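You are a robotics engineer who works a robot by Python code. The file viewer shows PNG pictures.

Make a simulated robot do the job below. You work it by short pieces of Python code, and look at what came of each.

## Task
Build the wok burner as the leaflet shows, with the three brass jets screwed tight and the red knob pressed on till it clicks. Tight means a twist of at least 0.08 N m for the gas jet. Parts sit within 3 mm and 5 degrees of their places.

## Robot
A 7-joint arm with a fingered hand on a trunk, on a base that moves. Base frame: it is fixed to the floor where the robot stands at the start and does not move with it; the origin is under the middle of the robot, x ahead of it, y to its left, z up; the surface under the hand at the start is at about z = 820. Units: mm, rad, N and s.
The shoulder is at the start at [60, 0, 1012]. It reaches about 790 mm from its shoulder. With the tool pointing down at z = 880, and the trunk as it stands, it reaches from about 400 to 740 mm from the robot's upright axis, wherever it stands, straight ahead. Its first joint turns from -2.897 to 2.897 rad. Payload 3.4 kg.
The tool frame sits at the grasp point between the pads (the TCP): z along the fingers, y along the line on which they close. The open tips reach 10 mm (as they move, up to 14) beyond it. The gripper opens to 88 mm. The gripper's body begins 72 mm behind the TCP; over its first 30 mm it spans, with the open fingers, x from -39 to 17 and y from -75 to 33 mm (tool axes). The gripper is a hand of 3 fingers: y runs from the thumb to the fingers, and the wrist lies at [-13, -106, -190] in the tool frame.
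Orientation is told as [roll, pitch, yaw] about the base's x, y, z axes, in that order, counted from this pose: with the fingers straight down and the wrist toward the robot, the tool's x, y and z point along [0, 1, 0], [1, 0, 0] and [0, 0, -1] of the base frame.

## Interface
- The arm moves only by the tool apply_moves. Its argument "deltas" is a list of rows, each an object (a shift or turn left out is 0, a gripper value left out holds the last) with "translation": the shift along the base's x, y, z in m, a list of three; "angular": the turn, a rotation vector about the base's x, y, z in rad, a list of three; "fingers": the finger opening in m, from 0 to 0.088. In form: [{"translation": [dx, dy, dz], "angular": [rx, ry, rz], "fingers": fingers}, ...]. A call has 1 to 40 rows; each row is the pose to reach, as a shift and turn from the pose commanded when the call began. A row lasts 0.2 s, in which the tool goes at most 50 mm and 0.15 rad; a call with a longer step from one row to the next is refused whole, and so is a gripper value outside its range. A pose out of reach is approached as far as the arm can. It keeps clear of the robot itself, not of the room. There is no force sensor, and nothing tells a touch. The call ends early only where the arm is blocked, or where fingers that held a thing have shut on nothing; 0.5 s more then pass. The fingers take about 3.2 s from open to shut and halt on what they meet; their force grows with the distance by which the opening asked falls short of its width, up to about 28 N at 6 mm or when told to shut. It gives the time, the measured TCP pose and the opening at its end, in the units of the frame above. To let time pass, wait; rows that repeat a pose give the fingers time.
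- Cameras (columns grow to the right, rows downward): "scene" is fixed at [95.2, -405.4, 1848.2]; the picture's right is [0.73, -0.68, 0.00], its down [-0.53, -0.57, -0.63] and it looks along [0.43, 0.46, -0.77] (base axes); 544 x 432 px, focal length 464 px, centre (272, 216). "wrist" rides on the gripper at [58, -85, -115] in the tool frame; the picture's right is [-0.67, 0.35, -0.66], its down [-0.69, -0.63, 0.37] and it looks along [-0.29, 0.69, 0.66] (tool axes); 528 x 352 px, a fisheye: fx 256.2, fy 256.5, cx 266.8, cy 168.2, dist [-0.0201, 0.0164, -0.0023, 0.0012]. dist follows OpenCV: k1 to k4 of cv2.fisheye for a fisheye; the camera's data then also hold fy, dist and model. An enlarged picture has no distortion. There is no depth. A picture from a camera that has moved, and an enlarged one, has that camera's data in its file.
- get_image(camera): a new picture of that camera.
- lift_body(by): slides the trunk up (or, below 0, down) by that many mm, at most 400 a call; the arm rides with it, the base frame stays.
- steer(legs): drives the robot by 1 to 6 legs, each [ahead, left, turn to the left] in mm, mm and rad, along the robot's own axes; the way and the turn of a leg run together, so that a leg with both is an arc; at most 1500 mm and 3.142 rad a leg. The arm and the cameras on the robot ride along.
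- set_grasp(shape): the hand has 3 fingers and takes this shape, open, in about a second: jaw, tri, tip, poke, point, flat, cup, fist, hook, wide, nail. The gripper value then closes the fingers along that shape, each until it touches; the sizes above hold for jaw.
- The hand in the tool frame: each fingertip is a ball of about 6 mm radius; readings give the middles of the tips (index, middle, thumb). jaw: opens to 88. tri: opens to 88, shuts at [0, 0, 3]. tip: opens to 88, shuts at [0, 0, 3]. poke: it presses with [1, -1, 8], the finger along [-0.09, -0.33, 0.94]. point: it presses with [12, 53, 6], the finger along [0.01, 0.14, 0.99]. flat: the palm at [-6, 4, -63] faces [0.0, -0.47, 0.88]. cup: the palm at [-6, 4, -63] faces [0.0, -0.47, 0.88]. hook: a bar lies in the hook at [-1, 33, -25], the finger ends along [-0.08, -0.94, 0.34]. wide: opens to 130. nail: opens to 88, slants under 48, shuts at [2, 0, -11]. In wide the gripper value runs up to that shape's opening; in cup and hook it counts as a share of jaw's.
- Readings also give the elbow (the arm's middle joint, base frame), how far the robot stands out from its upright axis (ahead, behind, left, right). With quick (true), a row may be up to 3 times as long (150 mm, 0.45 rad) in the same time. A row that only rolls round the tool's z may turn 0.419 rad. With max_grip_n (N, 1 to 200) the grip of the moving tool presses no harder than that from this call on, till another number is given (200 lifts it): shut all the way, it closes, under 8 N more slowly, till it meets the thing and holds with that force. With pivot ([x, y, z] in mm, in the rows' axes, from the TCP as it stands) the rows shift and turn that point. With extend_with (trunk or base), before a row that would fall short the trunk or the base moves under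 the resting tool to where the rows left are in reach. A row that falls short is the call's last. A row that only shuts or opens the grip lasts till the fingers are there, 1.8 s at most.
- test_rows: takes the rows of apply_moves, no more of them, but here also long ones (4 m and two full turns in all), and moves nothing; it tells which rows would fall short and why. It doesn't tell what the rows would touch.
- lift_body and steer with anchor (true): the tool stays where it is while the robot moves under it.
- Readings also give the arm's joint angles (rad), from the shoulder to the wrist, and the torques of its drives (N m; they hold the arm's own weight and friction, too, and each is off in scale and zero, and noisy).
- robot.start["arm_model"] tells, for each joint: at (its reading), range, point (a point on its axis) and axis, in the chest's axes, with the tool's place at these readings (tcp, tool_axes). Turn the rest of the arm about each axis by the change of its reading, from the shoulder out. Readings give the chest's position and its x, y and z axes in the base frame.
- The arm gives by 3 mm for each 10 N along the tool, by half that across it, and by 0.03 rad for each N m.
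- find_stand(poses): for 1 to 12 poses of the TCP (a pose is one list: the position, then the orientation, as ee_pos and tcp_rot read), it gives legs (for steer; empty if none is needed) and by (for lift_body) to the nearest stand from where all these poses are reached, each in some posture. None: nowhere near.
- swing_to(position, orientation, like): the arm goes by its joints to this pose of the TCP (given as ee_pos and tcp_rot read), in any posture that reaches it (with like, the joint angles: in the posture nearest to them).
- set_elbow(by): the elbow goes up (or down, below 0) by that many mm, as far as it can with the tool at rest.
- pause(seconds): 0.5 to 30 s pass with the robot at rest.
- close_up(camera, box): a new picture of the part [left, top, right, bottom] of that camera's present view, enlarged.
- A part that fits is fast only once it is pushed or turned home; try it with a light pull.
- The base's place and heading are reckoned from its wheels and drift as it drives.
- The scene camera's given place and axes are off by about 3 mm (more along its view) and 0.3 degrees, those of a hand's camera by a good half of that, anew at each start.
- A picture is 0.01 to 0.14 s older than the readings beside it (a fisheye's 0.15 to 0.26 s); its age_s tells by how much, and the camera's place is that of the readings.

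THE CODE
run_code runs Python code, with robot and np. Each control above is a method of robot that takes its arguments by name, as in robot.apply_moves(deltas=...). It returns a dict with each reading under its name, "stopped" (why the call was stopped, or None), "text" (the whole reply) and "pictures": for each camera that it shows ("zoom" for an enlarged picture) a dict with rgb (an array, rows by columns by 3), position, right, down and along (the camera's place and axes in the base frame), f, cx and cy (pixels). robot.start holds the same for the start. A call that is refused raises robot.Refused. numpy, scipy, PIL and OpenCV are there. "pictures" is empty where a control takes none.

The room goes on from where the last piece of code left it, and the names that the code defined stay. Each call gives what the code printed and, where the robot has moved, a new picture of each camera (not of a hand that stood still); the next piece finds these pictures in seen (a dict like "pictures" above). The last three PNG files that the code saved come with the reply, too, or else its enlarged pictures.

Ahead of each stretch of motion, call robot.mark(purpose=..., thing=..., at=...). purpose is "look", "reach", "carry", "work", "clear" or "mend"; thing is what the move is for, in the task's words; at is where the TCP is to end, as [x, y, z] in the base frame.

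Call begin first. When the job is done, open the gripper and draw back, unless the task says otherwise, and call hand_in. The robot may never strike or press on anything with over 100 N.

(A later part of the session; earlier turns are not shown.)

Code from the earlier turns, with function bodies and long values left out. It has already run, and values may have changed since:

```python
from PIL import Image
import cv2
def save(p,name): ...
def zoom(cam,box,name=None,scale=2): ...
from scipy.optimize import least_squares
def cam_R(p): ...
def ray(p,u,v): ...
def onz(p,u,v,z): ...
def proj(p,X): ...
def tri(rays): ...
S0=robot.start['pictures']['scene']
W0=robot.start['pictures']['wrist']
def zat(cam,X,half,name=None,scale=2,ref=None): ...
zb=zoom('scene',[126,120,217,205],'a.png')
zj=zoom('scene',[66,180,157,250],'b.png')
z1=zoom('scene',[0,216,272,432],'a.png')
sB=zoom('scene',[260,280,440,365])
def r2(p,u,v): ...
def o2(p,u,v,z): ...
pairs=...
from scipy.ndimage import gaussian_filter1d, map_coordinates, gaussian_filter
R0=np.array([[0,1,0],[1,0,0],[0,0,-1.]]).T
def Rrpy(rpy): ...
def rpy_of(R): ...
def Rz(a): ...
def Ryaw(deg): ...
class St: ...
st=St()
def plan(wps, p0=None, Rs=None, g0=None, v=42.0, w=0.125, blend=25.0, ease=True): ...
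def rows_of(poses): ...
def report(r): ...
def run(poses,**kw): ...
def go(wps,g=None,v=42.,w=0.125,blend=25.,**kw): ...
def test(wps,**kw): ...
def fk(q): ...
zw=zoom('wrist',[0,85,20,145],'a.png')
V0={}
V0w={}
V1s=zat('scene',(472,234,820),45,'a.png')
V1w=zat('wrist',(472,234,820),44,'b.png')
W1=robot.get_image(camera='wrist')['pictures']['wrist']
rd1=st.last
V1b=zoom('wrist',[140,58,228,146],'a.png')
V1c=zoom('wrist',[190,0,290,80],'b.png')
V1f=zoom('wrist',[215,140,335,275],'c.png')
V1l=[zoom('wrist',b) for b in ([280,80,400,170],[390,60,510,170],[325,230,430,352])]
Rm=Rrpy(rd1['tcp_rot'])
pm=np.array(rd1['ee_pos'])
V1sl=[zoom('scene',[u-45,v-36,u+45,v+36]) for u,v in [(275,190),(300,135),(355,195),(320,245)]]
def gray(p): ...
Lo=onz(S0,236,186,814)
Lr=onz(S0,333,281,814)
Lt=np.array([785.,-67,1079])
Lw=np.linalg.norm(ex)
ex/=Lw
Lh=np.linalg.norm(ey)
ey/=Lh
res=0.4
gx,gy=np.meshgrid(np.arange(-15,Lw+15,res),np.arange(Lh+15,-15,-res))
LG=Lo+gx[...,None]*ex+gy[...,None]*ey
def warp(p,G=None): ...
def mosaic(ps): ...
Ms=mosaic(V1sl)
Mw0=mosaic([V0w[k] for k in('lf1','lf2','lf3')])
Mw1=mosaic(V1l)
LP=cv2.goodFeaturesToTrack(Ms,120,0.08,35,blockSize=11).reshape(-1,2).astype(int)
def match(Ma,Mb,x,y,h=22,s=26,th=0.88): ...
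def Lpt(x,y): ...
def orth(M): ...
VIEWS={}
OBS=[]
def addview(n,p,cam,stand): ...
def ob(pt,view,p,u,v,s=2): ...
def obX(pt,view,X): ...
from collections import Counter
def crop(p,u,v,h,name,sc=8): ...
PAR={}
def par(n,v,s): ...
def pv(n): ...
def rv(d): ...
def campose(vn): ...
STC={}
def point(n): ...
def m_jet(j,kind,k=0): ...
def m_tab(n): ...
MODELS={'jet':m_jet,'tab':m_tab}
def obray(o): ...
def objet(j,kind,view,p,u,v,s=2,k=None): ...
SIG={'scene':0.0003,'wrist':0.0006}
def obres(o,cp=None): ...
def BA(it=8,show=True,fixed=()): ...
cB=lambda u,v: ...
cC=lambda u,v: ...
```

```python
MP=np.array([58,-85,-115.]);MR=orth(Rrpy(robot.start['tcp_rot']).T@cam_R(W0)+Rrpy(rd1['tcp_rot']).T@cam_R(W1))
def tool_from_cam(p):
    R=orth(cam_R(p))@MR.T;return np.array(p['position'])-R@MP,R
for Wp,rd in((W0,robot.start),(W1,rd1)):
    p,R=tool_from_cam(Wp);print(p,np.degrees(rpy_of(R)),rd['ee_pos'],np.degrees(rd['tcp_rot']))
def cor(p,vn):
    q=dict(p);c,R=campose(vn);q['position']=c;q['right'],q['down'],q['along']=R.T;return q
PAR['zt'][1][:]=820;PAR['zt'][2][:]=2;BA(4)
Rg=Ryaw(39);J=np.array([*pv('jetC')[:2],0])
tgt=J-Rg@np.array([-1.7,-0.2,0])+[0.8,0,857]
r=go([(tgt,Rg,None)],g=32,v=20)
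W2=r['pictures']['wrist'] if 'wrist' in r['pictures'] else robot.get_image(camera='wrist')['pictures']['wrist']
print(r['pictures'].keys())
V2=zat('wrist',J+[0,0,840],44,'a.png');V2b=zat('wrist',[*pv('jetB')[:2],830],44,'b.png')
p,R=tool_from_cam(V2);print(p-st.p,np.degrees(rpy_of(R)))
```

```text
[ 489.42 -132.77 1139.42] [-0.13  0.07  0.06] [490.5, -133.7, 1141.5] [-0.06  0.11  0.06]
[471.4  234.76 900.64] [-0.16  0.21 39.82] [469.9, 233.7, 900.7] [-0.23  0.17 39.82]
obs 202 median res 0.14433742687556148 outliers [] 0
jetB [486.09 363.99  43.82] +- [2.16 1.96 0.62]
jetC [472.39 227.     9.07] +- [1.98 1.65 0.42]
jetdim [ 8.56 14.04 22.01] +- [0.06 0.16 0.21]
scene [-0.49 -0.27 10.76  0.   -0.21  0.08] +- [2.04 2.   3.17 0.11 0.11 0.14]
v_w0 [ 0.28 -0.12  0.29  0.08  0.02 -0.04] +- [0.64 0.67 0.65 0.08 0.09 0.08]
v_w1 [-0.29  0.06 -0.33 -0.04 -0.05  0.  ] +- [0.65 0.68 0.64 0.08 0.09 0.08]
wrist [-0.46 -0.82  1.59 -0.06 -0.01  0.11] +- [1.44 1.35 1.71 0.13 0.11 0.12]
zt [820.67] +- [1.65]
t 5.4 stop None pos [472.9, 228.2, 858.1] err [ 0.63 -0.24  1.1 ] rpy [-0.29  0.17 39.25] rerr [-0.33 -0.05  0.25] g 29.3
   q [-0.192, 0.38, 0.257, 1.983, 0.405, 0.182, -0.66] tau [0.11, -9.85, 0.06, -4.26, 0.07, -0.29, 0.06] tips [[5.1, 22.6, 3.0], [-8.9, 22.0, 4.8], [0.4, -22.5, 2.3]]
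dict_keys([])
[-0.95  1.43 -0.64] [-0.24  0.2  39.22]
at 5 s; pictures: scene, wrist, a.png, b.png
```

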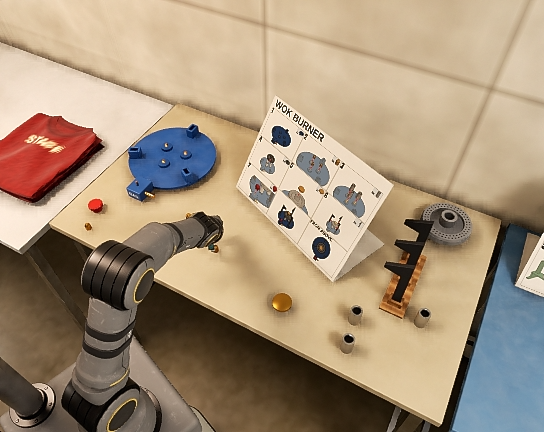

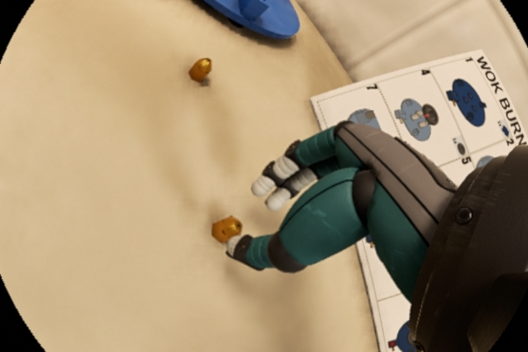

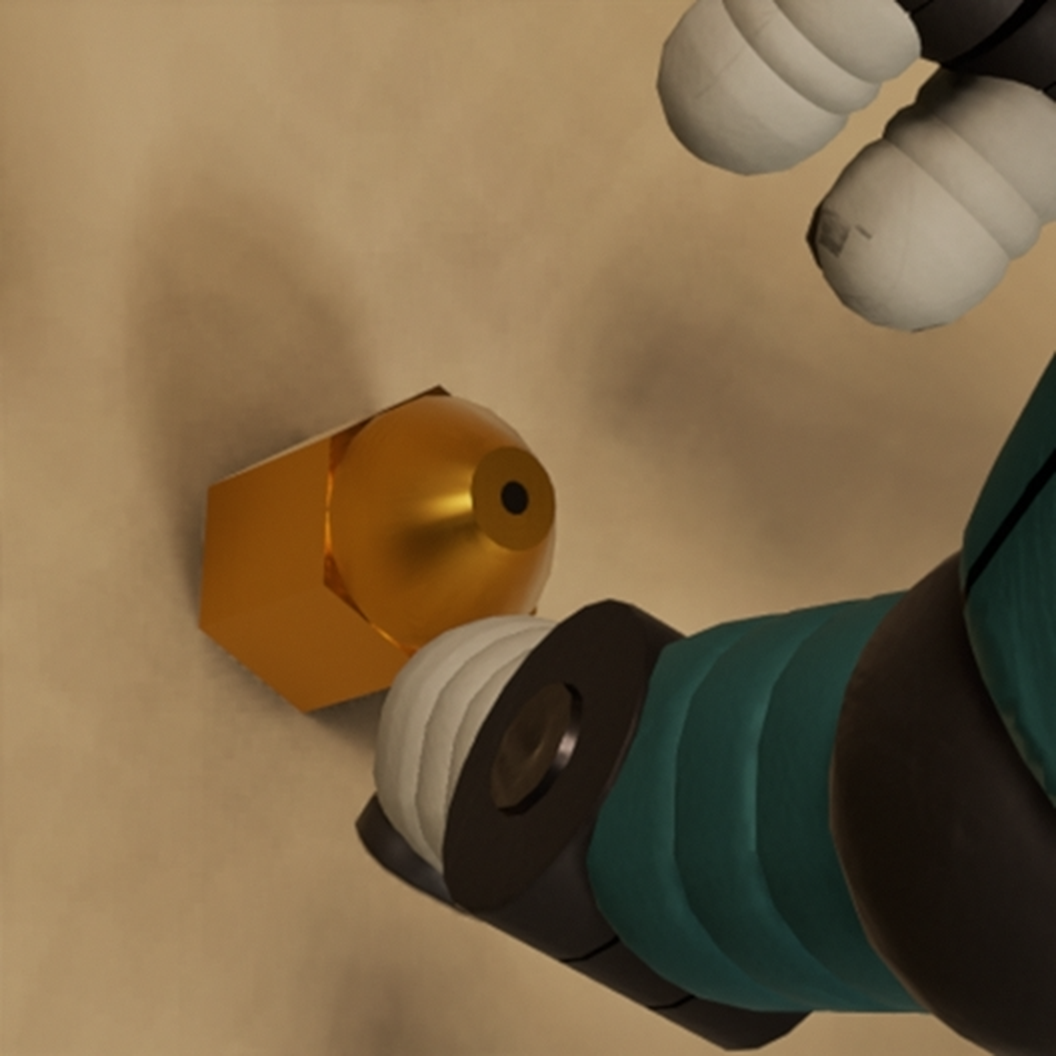

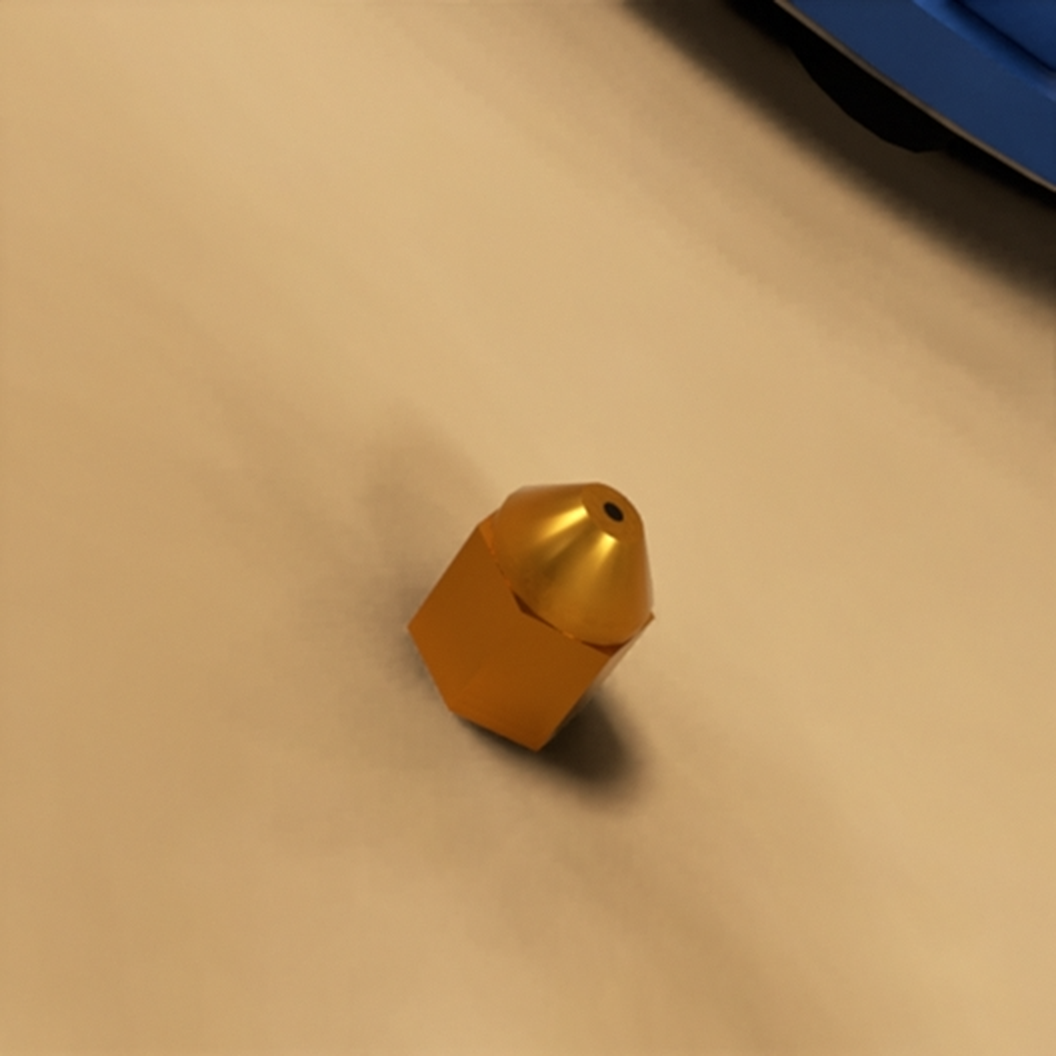

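```python
def newview(n,p,stand):
    addview(n,p,'wrist',stand);par('v_'+n,[0]*6,[.7,.7,.7,.1,.1,.1]);VIEWS[n]['cmd']=(st.p.copy(),st.R.copy());VIEWS[n]['rd']=st.last
def toolpose(vn):
    c,R=campose(vn);e=pv('wrist');Rn=R@rv(e[3:]).T;cn=c-Rn@e[:3];Rt=Rn@MR.T;return cn-Rt@MP,Rt
def m_tool(n,vn):
    p,R=toolpose(vn);return p+R@pv(n),[n]
MODELS['tool']=m_tool
newview('w2',V2,0)
objet('jetC','hole','w2',V2,515,497,k=0);objet('jetB','hole','w2',V2b,613,511,k=0)
for uv in [(209,487),(199,627),(304,713)]: objet('jetC','bot','w2',V2,*uv)
for uv in [(441,385),(323,584)]: objet('jetC','top','w2',V2,*uv)
for uv in [(407,627),(449,711),(537,752)]: objet('jetB','bot','w2',V2b,*uv)
for uv in [(523,611),(611,655),(656,616)]: objet('jetB','top','w2',V2b,*uv)
for n,vn,p,uv,t in [('Pi1','w1',V1f,(427,327),(4.8,25.8,3.2)),('Pm1','w1',V1f,(535,426),(-8.9,26,3.5)),('Pi2','w2',V2,(750,83),(4.9,22,3.2)),('Pm2','w2',V2,(905,243),(-8.9,22,3.7))]:
    par(n,t,0.8);ob(('tool',n,vn),vn,p,*uv)
BA(5)
for n in('Pi1','Pm1','Pi2','Pm2'):print(pv(n))
p,R=toolpose('w2');print(p,p-st.p,np.degrees(rpy_of(R)));print('jet in tool',R.T@(np.array([*pv('jetC')[:2],pv('zt')[0]])-p))
```

```text
obs 219 median res 0.13452117764218416 outliers [('sup1 heel top far', 's0', np.float64(4.3)), (('jet', 'jetC', 'top', 2), 'w2', np.float64(67.3)), (('jet', 'jetB', 'top', 4), 'w2', np.float64(38.7))] 3
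jetB [485.65 365.68  43.97] +- [1.57 0.95 0.5 ]
jetC [471.98 228.13   9.17] +- [1.41 0.67 0.35]
jetdim [ 8.61 14.12 22.15] +- [0.05 0.11 0.14]
scene [ 0.19 -1.19  7.71 -0.06 -0.26  0.08] +- [1.86 1.84 2.49 0.09 0.09 0.13]
v_w0 [ 0.07 -0.3   0.02  0.07  0.05 -0.05] +- [0.6  0.66 0.64 0.08 0.08 0.07]
v_w1 [-0.98  0.9  -1.64 -0.03  0.01 -0.02] +- [0.5  0.51 0.5  0.08 0.08 0.07]
v_w2 [ 0.86 -0.65  1.78  0.01 -0.09  0.05] +- [0.51 0.52 0.5  0.08 0.09 0.07]
wrist [-0.32 -1.19  1.53 -0.06 -0.05  0.06] +- [0.47 0.5  1.63 0.12 0.1  0.11]
zt [818.59] +- [1.48]
[ 5.16 25.97  3.21]
[-9.24 26.37  2.96]
[ 5.04 21.83  3.41]
[-9.29 21.63  3.8 ]
[472.35 229.33 858.29] [0.08 0.88 1.29] [-0.29  0.13 39.26]
jet in tool [-0.5  -0.96 39.71]
at 5 s; pictures: none, as the robot has not moved
```

```python
for i,o in enumerate(OBS):
    if o[1]=='w2' and o[0]==('jet','jetC','top',2): OBS[i]=(('jet','jetC','top',3),)+o[1:]
OBS[:]=[o for o in OBS if np.linalg.norm(obres(o))<20]
for v in('w0','w1','w2'): PAR['v_'+v][2][:3]=1.1
BA(4,show=['jetC','jetdim','zt','wrist','v_w1','v_w2'])
p,R=toolpose('w2');jt=R.T@(np.array([*pv('jetC')[:2],pv('zt')[0]])-p);print(jt)
tgt=st.p+R@(jt-np.array([-1.7,-0.2,11.8]))
r=go([(tgt,None,None)],v=10)
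V3=zoom('wrist',[205,170,293,258],'a.png')
r=run([(st.p,st.R,0)],max_grip_n=12)
V4=zoom('wrist',[205,170,293,258],'b.png');V4b=zat('wrist',[*pv('jetB')[:2],830],44,'c.png')
```

```text
obs 217 median res 0.14655383676576242 outliers [] 0
jetC [471.63 228.1    9.21] +- [1.56 0.86 0.35]
jetdim [ 8.6  14.1  22.14] +- [0.05 0.12 0.15]
v_w1 [-1.14  0.94 -1.76 -0.03 -0.04 -0.02] +- [0.72 0.76 0.72 0.08 0.08 0.07]
v_w2 [ 0.96 -0.6   1.95  0.01 -0.03  0.04] +- [0.75 0.77 0.72 0.08 0.09 0.07]
wrist [-0.31 -1.17  1.14 -0.04 -0.06  0.05] +- [0.48 0.51 1.76 0.12 0.1  0.11]
zt [818.94] +- [1.55]
[-0.35 -1.23 39.43]
t 6.6 stop None pos [470.5, 227.5, 829.2] err [-0.13 -1.19 -0.17] rpy [-0.17  0.17 39.25] rerr [-0.24  0.02  0.25] g 29.4
   q [-0.136, 0.452, 0.319, 2.0, 0.415, 0.098, -0.703] tau [0.39, -9.72, 0.2, -4.26, -0.04, -0.19, 0.05] tips [[5.1, 22.6, 3.0], [-8.9, 22.0, 4.8], [0.4, -22.5, 2.3]]
t 8.3 stop None pos [470.7, 227.4, 829.0] err [ 0.07 -1.29 -0.37] rpy [-0.17  0.17 39.25] rerr [-0.24  0.02  0.25] g 8.9
   q [-0.134, 0.454, 0.321, 1.998, 0.415, 0.098, -0.705] tau [-0.12, -10.28, 0.2, -4.0, -0.01, -0.19, 0.1] tips [[5.1, 11.8, 3.2], [-10.5, 8.7, 3.2], [-1.5, -9.6, 1.8]]
at 8 s; pictures: scene, wrist, a.png, b.png, c.png
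```

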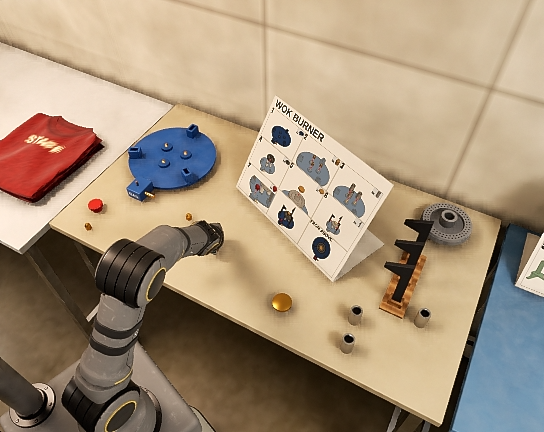

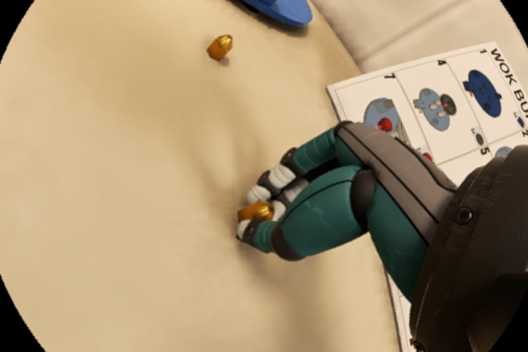

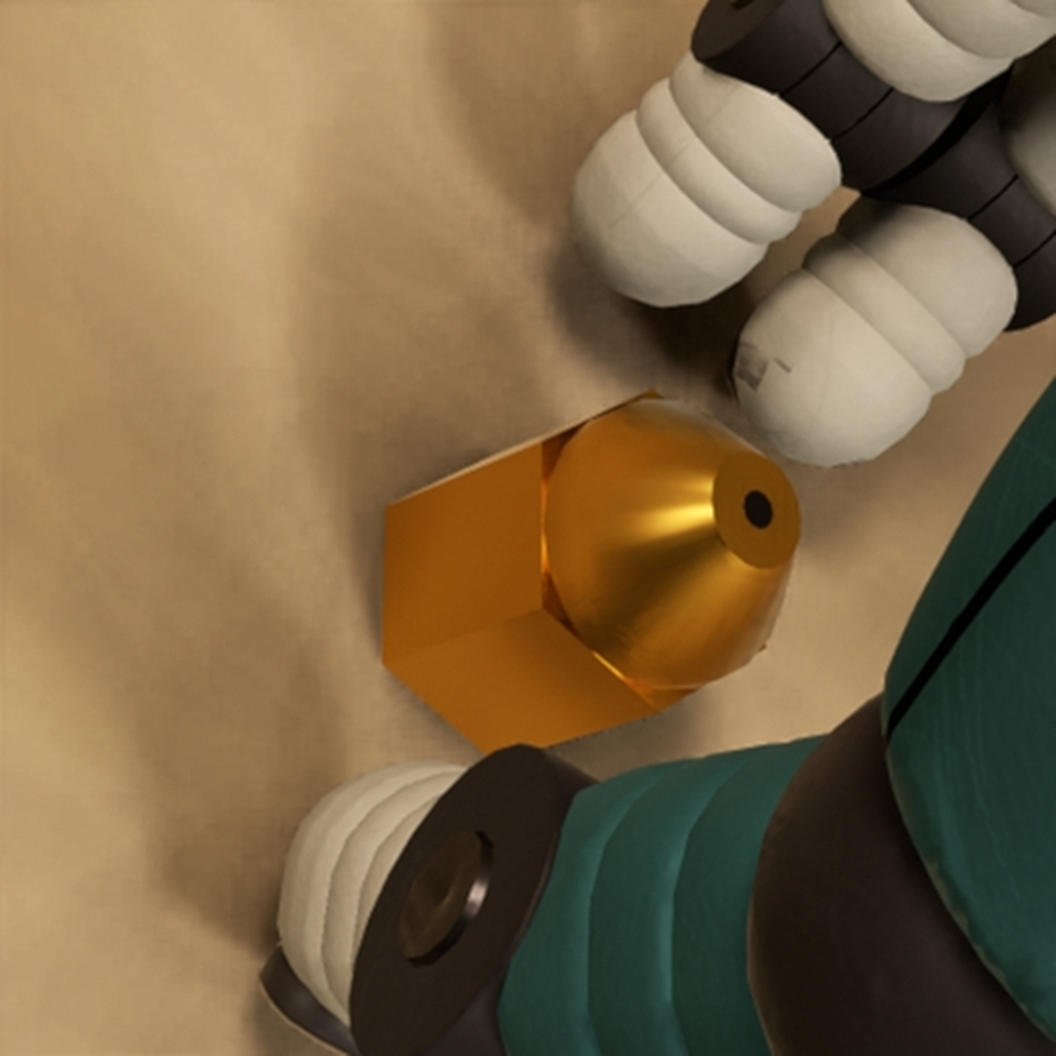

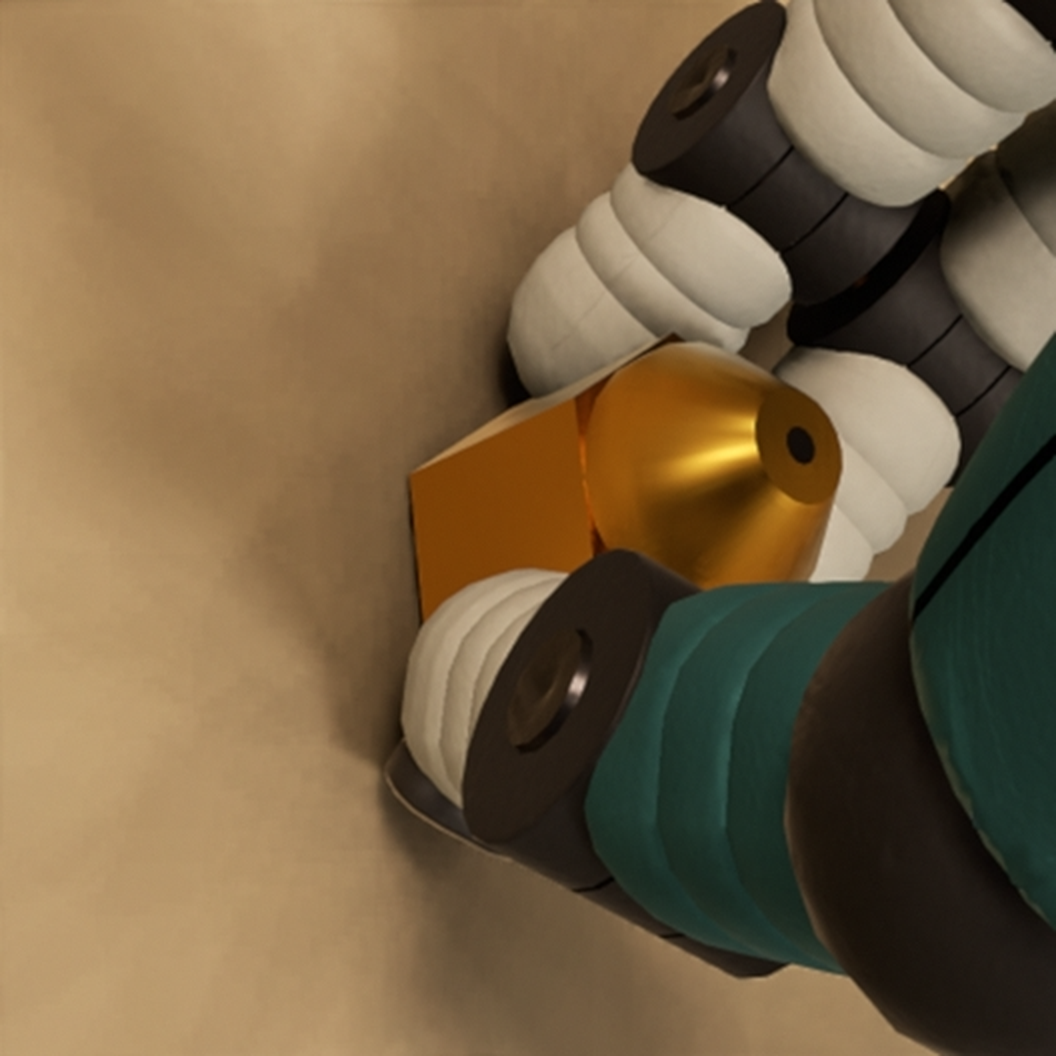

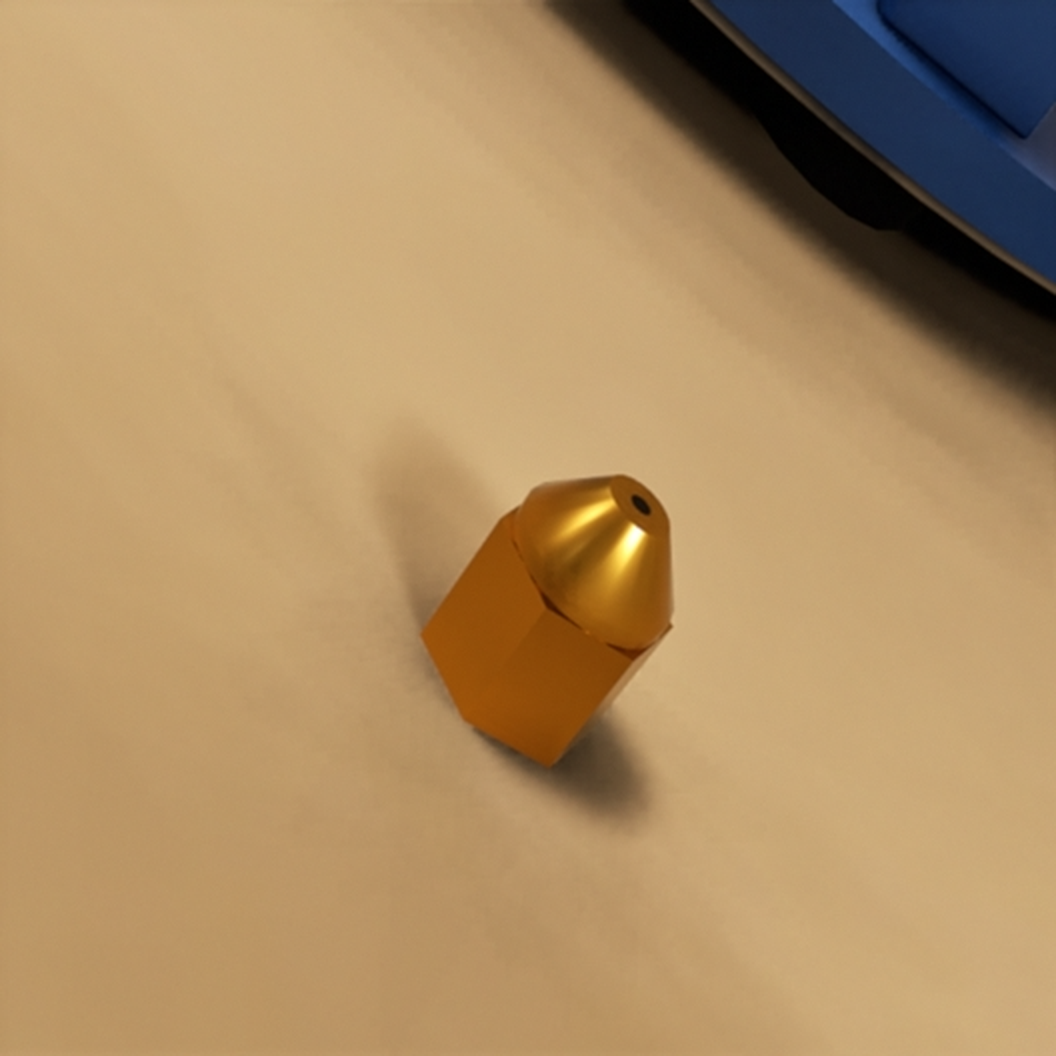

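```python
def incam(p):
    # picture with its camera placed in the tool frame (corrected mount)
    e=pv('wrist');q=dict(p);q['position']=MP+MR@e[:3];q['right'],q['down'],q['along']=(MR@rv(e[3:])).T;return q
def jetpt(kind,k):
    Rr,hh,ht=pv('jetdim')
    if kind=='hole': return np.array([0,0,ht])
    a=np.radians(60*k-30);return np.array([Rr*np.cos(a),Rr*np.sin(a),hh if kind=='top' else 0])
def objT(x): return np.array(x[:3]),R0.T@rv([x[3],x[4],0])@rv([0,0,x[5]])   # object z up; object x = tool y, object y = tool x
def pnp(p,pts,x0,sig=(5,5,5,10,10,10)):
    q=incam(p);x0=np.array(x0,float)
    def f(x):
        t,R=objT(x);return np.concatenate([(proj(q,t+R@X)*2-uv)/1.5 for X,uv in pts]+[(x-x0)/sig])
    s=least_squares(f,x0);print('pose',s.x,'+-',np.sqrt(np.diag(np.linalg.inv(s.jac.T@s.jac))),'rms px',np.sqrt(np.mean(s.fun[:-6]**2))*1.5);return s.x
x3=pnp(V3,[(jetpt('hole',0),(758,510)),(jetpt('bot',2),(386,507)),(jetpt('bot',3),(383,662)),(jetpt('top',2),(542,443)),(jetpt('top',3),(543,608)),(jetpt('top',1),(652,390)),(jetpt('top',4),(659,711)),(jetpt('top',5),(767,648))],[-1.7,0,11.8,0,0,0])
x4=pnp(V4,[(jetpt('hole',0),(800,445)),(jetpt('bot',2),(411,476)),(jetpt('top',2),(575,400)),(jetpt('top',1),(673,334)),(jetpt('top',3),(593,562))],x3)
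newview('w3',V3,0)
objet('jetC','hole','w3',V3,758,510,k=0)
for kind,k,uv in [('bot',2,(386,507)),('bot',3,(383,662)),('top',2,(542,443)),('top',3,(543,608)),('top',1,(652,390)),('top',4,(659,711))]: objet('jetC',kind,'w3',V3,*uv,k=k)
for kind,k,uv in [('hole',0,(641,504)),('bot',2,(421,635)),('bot',3,(462,720)),('bot',4,(550,768)),('top',3,(549,607)),('top',4,(635,659))]: objet('jetB',kind,'w3',V4b,*uv,k=k)
BA(4)
for v in('w2','w3'): print(toolpose(v)[0]-VIEWS[v]['cmd'][0])
```

```text
pose [-1.51  0.84 13.28  0.32 -0.54  0.35] +- [0.18 0.26 0.38 0.29 0.31 0.31] rms px 0.7917435881981716
pose [-0.7   2.3  10.45 -0.05  2.44  5.93] +- [0.26 0.47 0.62 0.41 0.4  0.49] rms px 1.0088218883240236
obs 230 median res 0.1653943363522748 outliers [] 0
jetB [483.68 365.04  44.16] +- [1.61 0.96 0.45]
jetC [470.05 227.67   9.63] +- [1.47 0.67 0.3 ]
jetdim [ 8.52 14.05 22.11] +- [0.04 0.09 0.13]
scene [ 0.3  -2.62  7.79 -0.18 -0.32  0.09] +- [1.97 1.91 3.09 0.09 0.09 0.13]
v_w0 [-0.37 -0.47  0.13  0.09  0.01 -0.08] +- [0.8  0.96 0.93 0.07 0.08 0.07]
v_w1 [-2.53  0.56 -1.85  0.09 -0.02 -0.1 ] +- [0.55 0.56 0.57 0.07 0.08 0.06]
v_w2 [-0.61 -1.    1.88  0.11 -0.04 -0.04] +- [0.56 0.57 0.55 0.08 0.09 0.07]
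v_w3 [ 1.33  0.27  0.02 -0.33  0.05  0.21] +- [0.53 0.53 0.52 0.08 0.09 0.07]
wrist [-0.01 -1.49  1.2  -0.18 -0.17 -0.09] +- [0.47 0.51 1.74 0.12 0.1  0.11]
zt [818.84] +- [1.47]
[-1.47  0.57  1.32]
[ 0.11 -0.04  0.  ]
at 8 s; pictures: none, as the robot has not moved
```

```python
newview('w4',V4,0)
OBS[:]=[(o[0],'w4',o[2]) if o[1]=='w3' and o[0][1]=='jetB' else o for o in OBS]
BA(4)
zbc=cor(zb,'s0');zs=pv('PstudR')[2];print(pv('PstudR'),pv('Psk1'),pv('Psk2'),pv('Psk3'))
ZT=pv('zt')[0]
e1=o2(cor(z1,'s0'),198,32,ZT);e2=o2(cor(sB,'s0'),690,848,ZT);TH=np.arctan2(e2[0]-e1[0],e1[1]-e2[1]);print(np.degrees(TH))
def uv(X): return Rz(-TH)@np.array(X,float)
def xy(U): return Rz(TH)@np.array(U,float)
print('edge',uv(e1),uv(e2))
for n,pt in dict(L=(491,241),R=(684,317),F=(461,405)).items(): X=o2(zbc,*pt,zs);print(n,X,uv(X))
for n,pt in dict(skL=(166,299),skR=(693,520),skB=(753,79)).items(): X=o2(zbc,*pt,pv('Psk1')[2]);print(n,X,uv(X))
for n in pairs:
    if 'P'+n in PAR: print(n,uv(pv('P'+n)))
z1c=cor(z1,'s0')
print('leg',uv(o2(z1c,560,500,0)),uv(o2(z1c,320,110,740)),'white',uv(o2(z1c,78,135,820)),uv(o2(z1c,100,150,760)))
print('jetA',uv(o2(cor(zj,'s0'),246,534,ZT+22)),'jetB',uv([*pv('jetB')[:2],0]),'knob',uv(o2(cor(zj,'s0'),348,290,ZT+28)))
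z5=zoom('scene',[0,220,200,370],'a.png');z6=zoom('scene',[340,350,480,432],'b.png')
```

```text
obs 230 median res 0.15132507221779426 outliers [] 0
jetB [484.48 365.77  44.08] +- [1.6  0.92 0.44]
jetC [470.97 228.15   9.44] +- [1.46 0.64 0.28]
jetdim [ 8.59 14.12 22.2 ] +- [0.04 0.09 0.13]
scene [ 0.01 -1.57  6.23 -0.1  -0.28  0.03] +- [1.97 1.91 3.08 0.09 0.09 0.13]
v_w0 [-0.07 -0.66 -0.06  0.05  0.04 -0.03] +- [0.79 0.96 0.92 0.07 0.08 0.07]
v_w1 [-1.67  1.05 -2.4  -0.02 -0.01 -0.01] +- [0.53 0.52 0.55 0.08 0.08 0.07]
v_w2 [ 0.37 -0.52  1.28  0.01 -0.01  0.05] +- [0.54 0.53 0.53 0.08 0.09 0.07]
v_w3 [ 0.25  0.31  1.4   0.01 -0.04 -0.  ] +- [0.51 0.48 0.52 0.09 0.09 0.1 ]
v_w4 [ 0.26 -0.32 -0.74 -0.04  0.02 -0.03] +- [0.53 0.56 0.52 0.09 0.09 0.09]
wrist [-0.24 -1.29  0.85 -0.08 -0.08  0.01] +- [0.46 0.51 1.74 0.12 0.1  0.11]
zt [818.19] +- [1.45]
[620.92 562.24 857.13] [558.26 469.35 869.44] [568.74 466.21 869.83] [562.52 490.89 869.69]
18.396515081379267
edge [371.02 529.1  818.19] [ 371.02 -439.39  818.19]
L [597.69 630.69 857.13] [766.19 409.83 857.13]
R [621.02 562.08 857.13] [766.67 337.37 857.13]
F [549.46 576.6  857.13] [703.35 373.73 857.13]
skL [504.89 663.51 869.44] [688.48 470.26 869.44]
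skR [565.71 478.84 869.44] [687.92 275.83 869.44]
skB [695.18 623.93 869.44] [856.56 372.65 869.44]
sup1 tip top far [ 598.58 -355.12  964.89]
sup1 heel top far [ 598.48 -417.48  993.17]
sup2 tip top far [ 668.93 -354.84  964.6 ]
sup2 heel top far [ 670.46 -417.53  992.34]
sup3 tip top far [ 739.42 -354.96  964.12]
sup3 heel top far [ 740.92 -417.33  991.67]
leaf back corner [ 754.16 -322.79  820.06]
table corner [ 995.84 -584.1   815.21]
t3 top [ 576.94 -477.7   866.01]
t1 top [ 507.27 -335.97  867.08]
t2 top [ 433.18 -347.19  867.78]
leaf front [ 576.89 -249.07  823.12]
hub [ 888.14 -448.14  871.19]
leg [418.04 477.26   0.  ] [391.51 467.84 740.  ] white [267.11 532.73 820.  ] [282.97 564.25 760.  ]
jetA [412.57 420.16 840.19] jetB [575.15 194.18   0.  ] knob [477.26 445.67 846.19]
at 8 s; pictures: a.png, b.png
```

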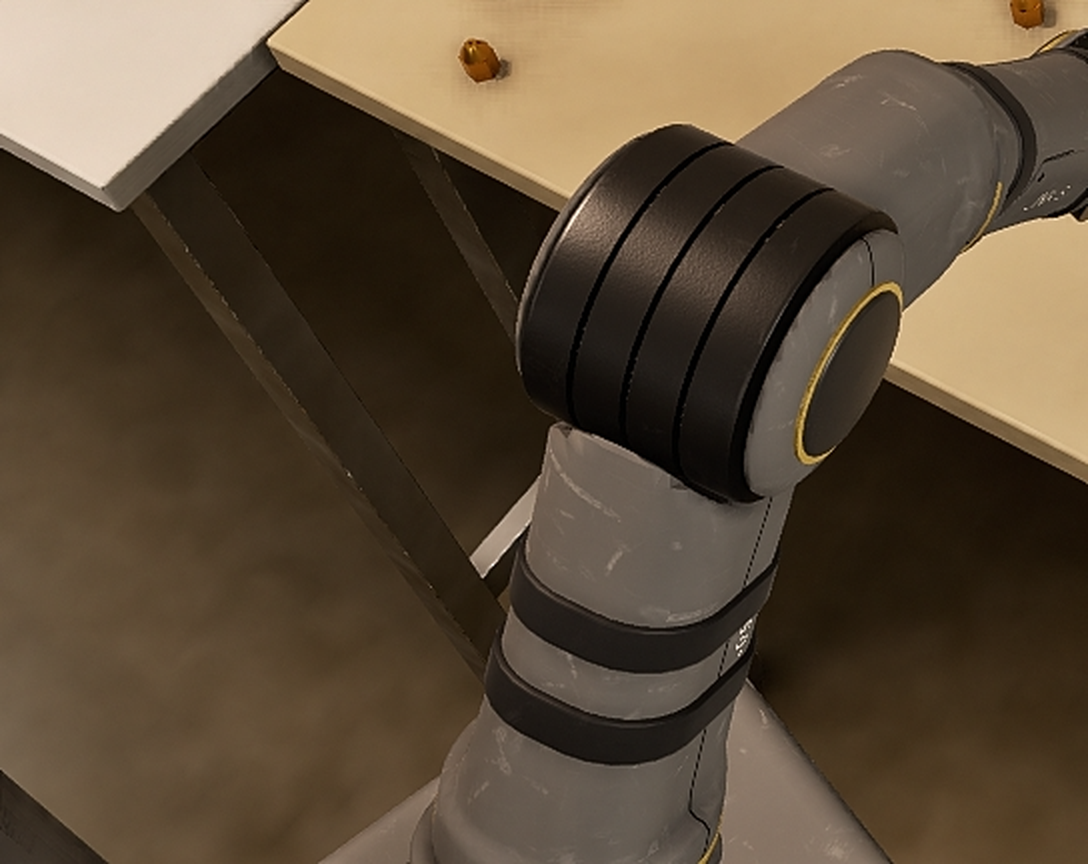

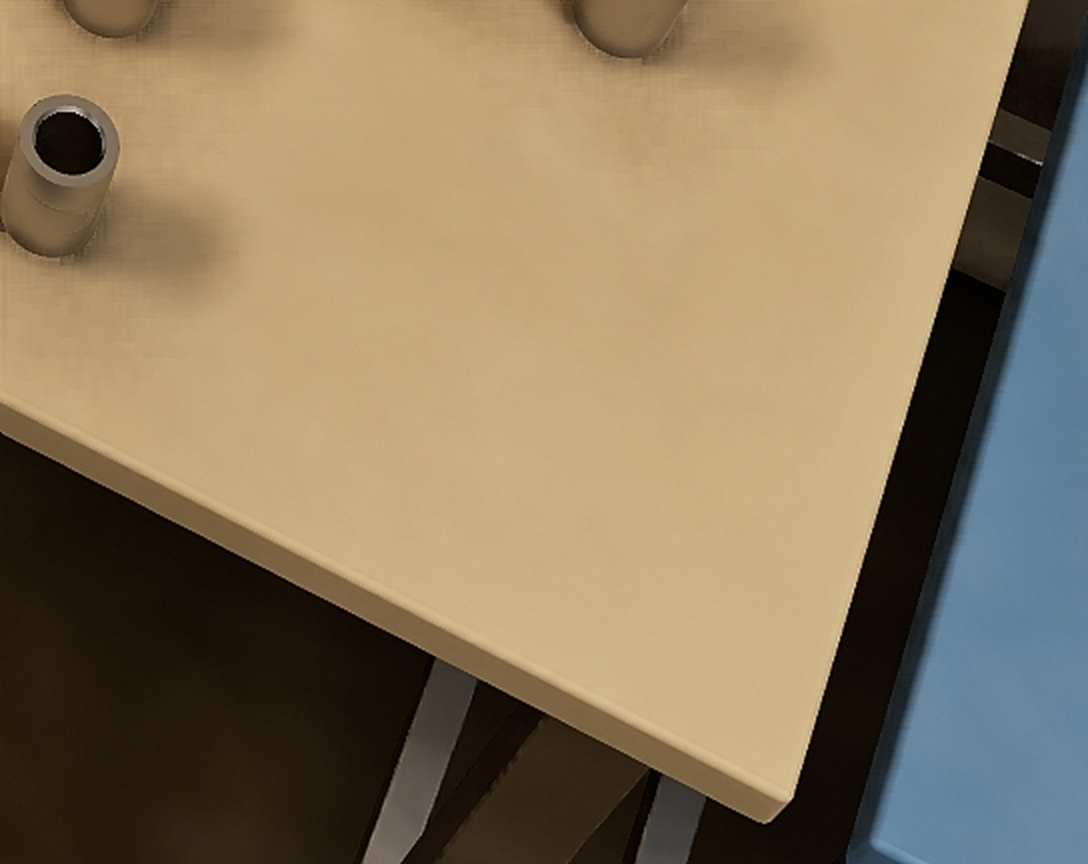

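```python
robot.mark(purpose='carry',thing='brass jet',at=[598,631,868])
r=go([(st.p+[0,0,105],None,None)],v=25)
V5=zoom('wrist',[205,170,293,258],'a.png')
def drive(legs,**kw):
    r=robot.steer(legs=legs,**kw);w=robot.get_image(camera='wrist')['pictures']['wrist'];p,R=tool_from_cam(w)
    st.p=(np.array(r['ee_pos'])+p)/2;st.R=orth(R+Rrpy(r['tcp_rot']));report(r)
    b=r['robot x, y, heading'];print('base uv',uv([b[0],b[1],0]),np.degrees(b[2]),'tcp uv',uv(st.p));return r
r=drive([[0,0,float(TH)],[170,205,0]])
print(r['text'])
```

```text
t 10.2 stop None pos [469.4, 229.3, 936.9] err [-1.23  0.61  2.53] rpy [-0.17  0.11 39.08] rerr [-0.21 -0.02  0.08] g 8.1
   q [-0.279, 0.204, 0.161, 1.92, 0.302, 0.408, -0.499] tau [-0.25, -9.75, -0.5, -5.07, 0.01, -0.21, 0.13] tips [[5.8, 12.3, 2.8], [-9.5, 8.7, 3.2], [0.5, -10.3, 3.1]]
t 13.4 stop None pos [474.5, 610.0, 935.5] err [-0.38 -0.25  0.56] rpy [-0.23  0.06 57.07] rerr [ 0.06  0.   -0.06] g 8.6
   q [-0.278, 0.206, 0.161, 1.92, 0.302, 0.408, -0.501] tau [0.14, -9.39, -0.45, -4.98, 0.1, -0.28, 0.08] tips [[4.3, 12.3, 2.8], [-9.5, 8.7, 3.2], [-0.3, -11.4, 1.7]]
base uv [169.74 200.16   0.  ] 17.876283208081684 tcp uv [643.2  429.19 934.94]
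time_s: 13.4
ee_pos: [474.5, 610.0, 935.5]
tcp_rot: [-0.004, 0.001, 0.996]
gripper_width: 8.6
shape: jaw
fingertips: [[4.3, 12.3, 2.8], [-9.5, 8.7, 3.2], [-0.3, -11.4, 1.7]]
joint angles: [-0.278, 0.206, 0.161, 1.92, 0.302, 0.408, -0.501]
joint torques: [0.14, -9.39, -0.45, -4.98, 0.1, -0.28, 0.08]
elbow: [226.3, 318.0, 1260.4]
trunk travel left (down, up): [-485.0, 105.0]
robot x, y, heading: [97.9, 243.5, 0.312]
stands out: [513.0, 279.0, 266.0, 272.0]
chest position: [97.8, 247.0, 1012.4]
chest axes: [[0.9512, 0.3086, 0.0003], [-0.3086, 0.9512, -0.0008], [-0.0005, 0.0007, 1.0]]
at 13 s; pictures: scene, wrist, a.png
```

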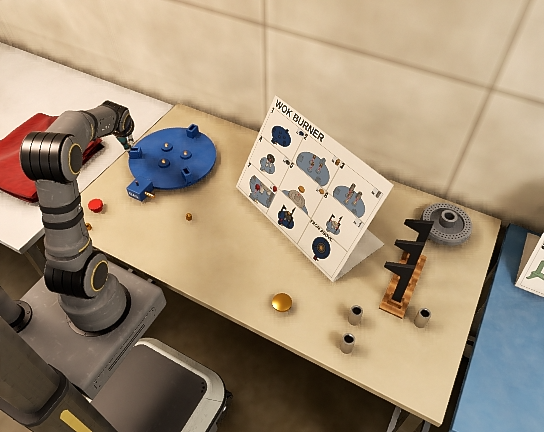

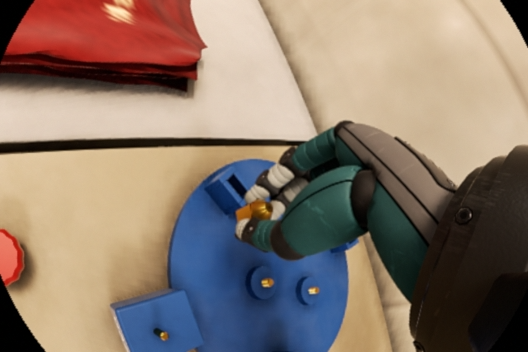

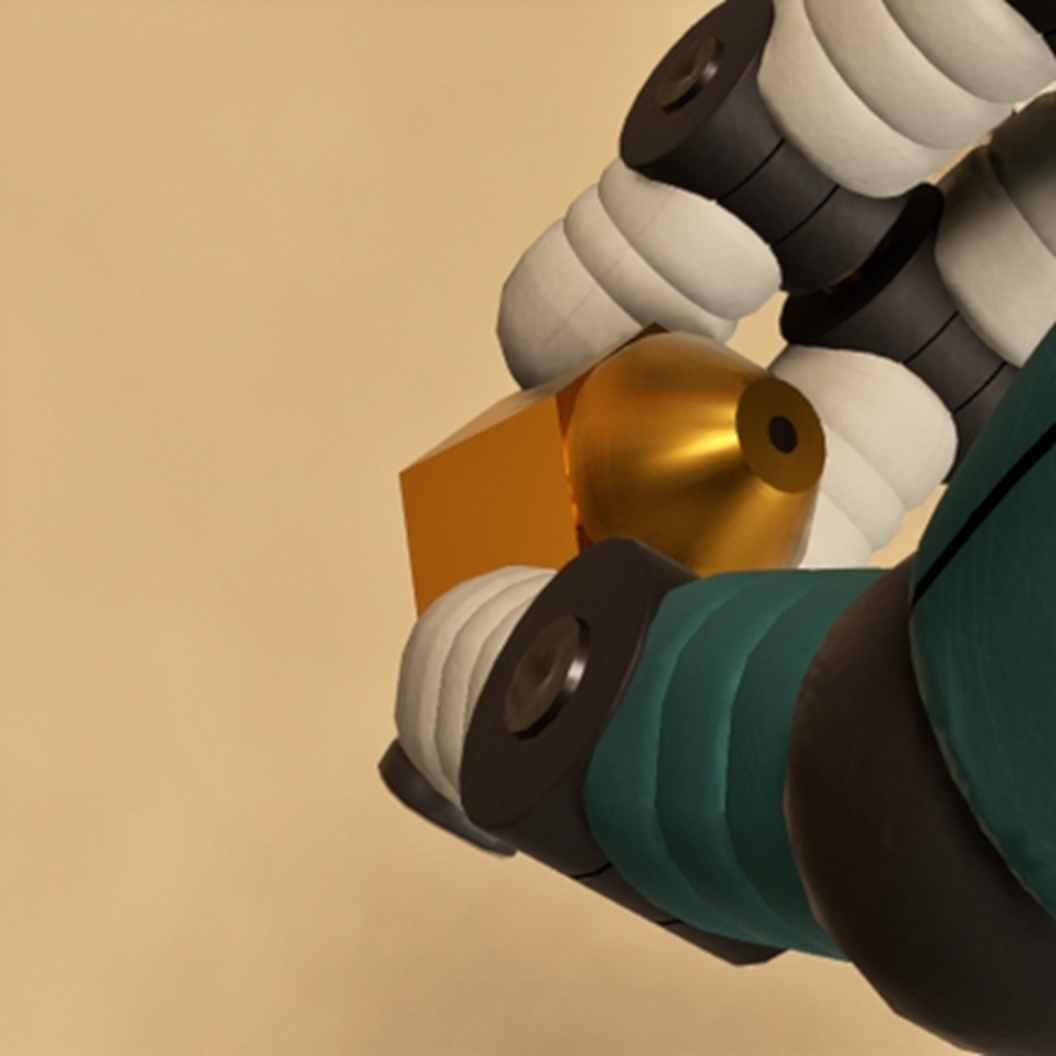

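```python
zc=zoom('scene',[0,250,240,432],'a.png')
V6a=zoom('wrist',[240,240,340,340],'b.png');V6b=zoom('wrist',[195,155,295,255],'c.png');V6c=zoom('wrist',[105,260,215,352]);V6d=zoom('wrist',[160,150,360,352]);V6k=zoom('wrist',[0,210,70,300])
newview('w6',V6a,1);STC[1]=np.array([570.,570,0]);par('st1',[0,0,0],[10,10,1])
```

```text
at 13 s; pictures: a.png, b.png, c.png
```

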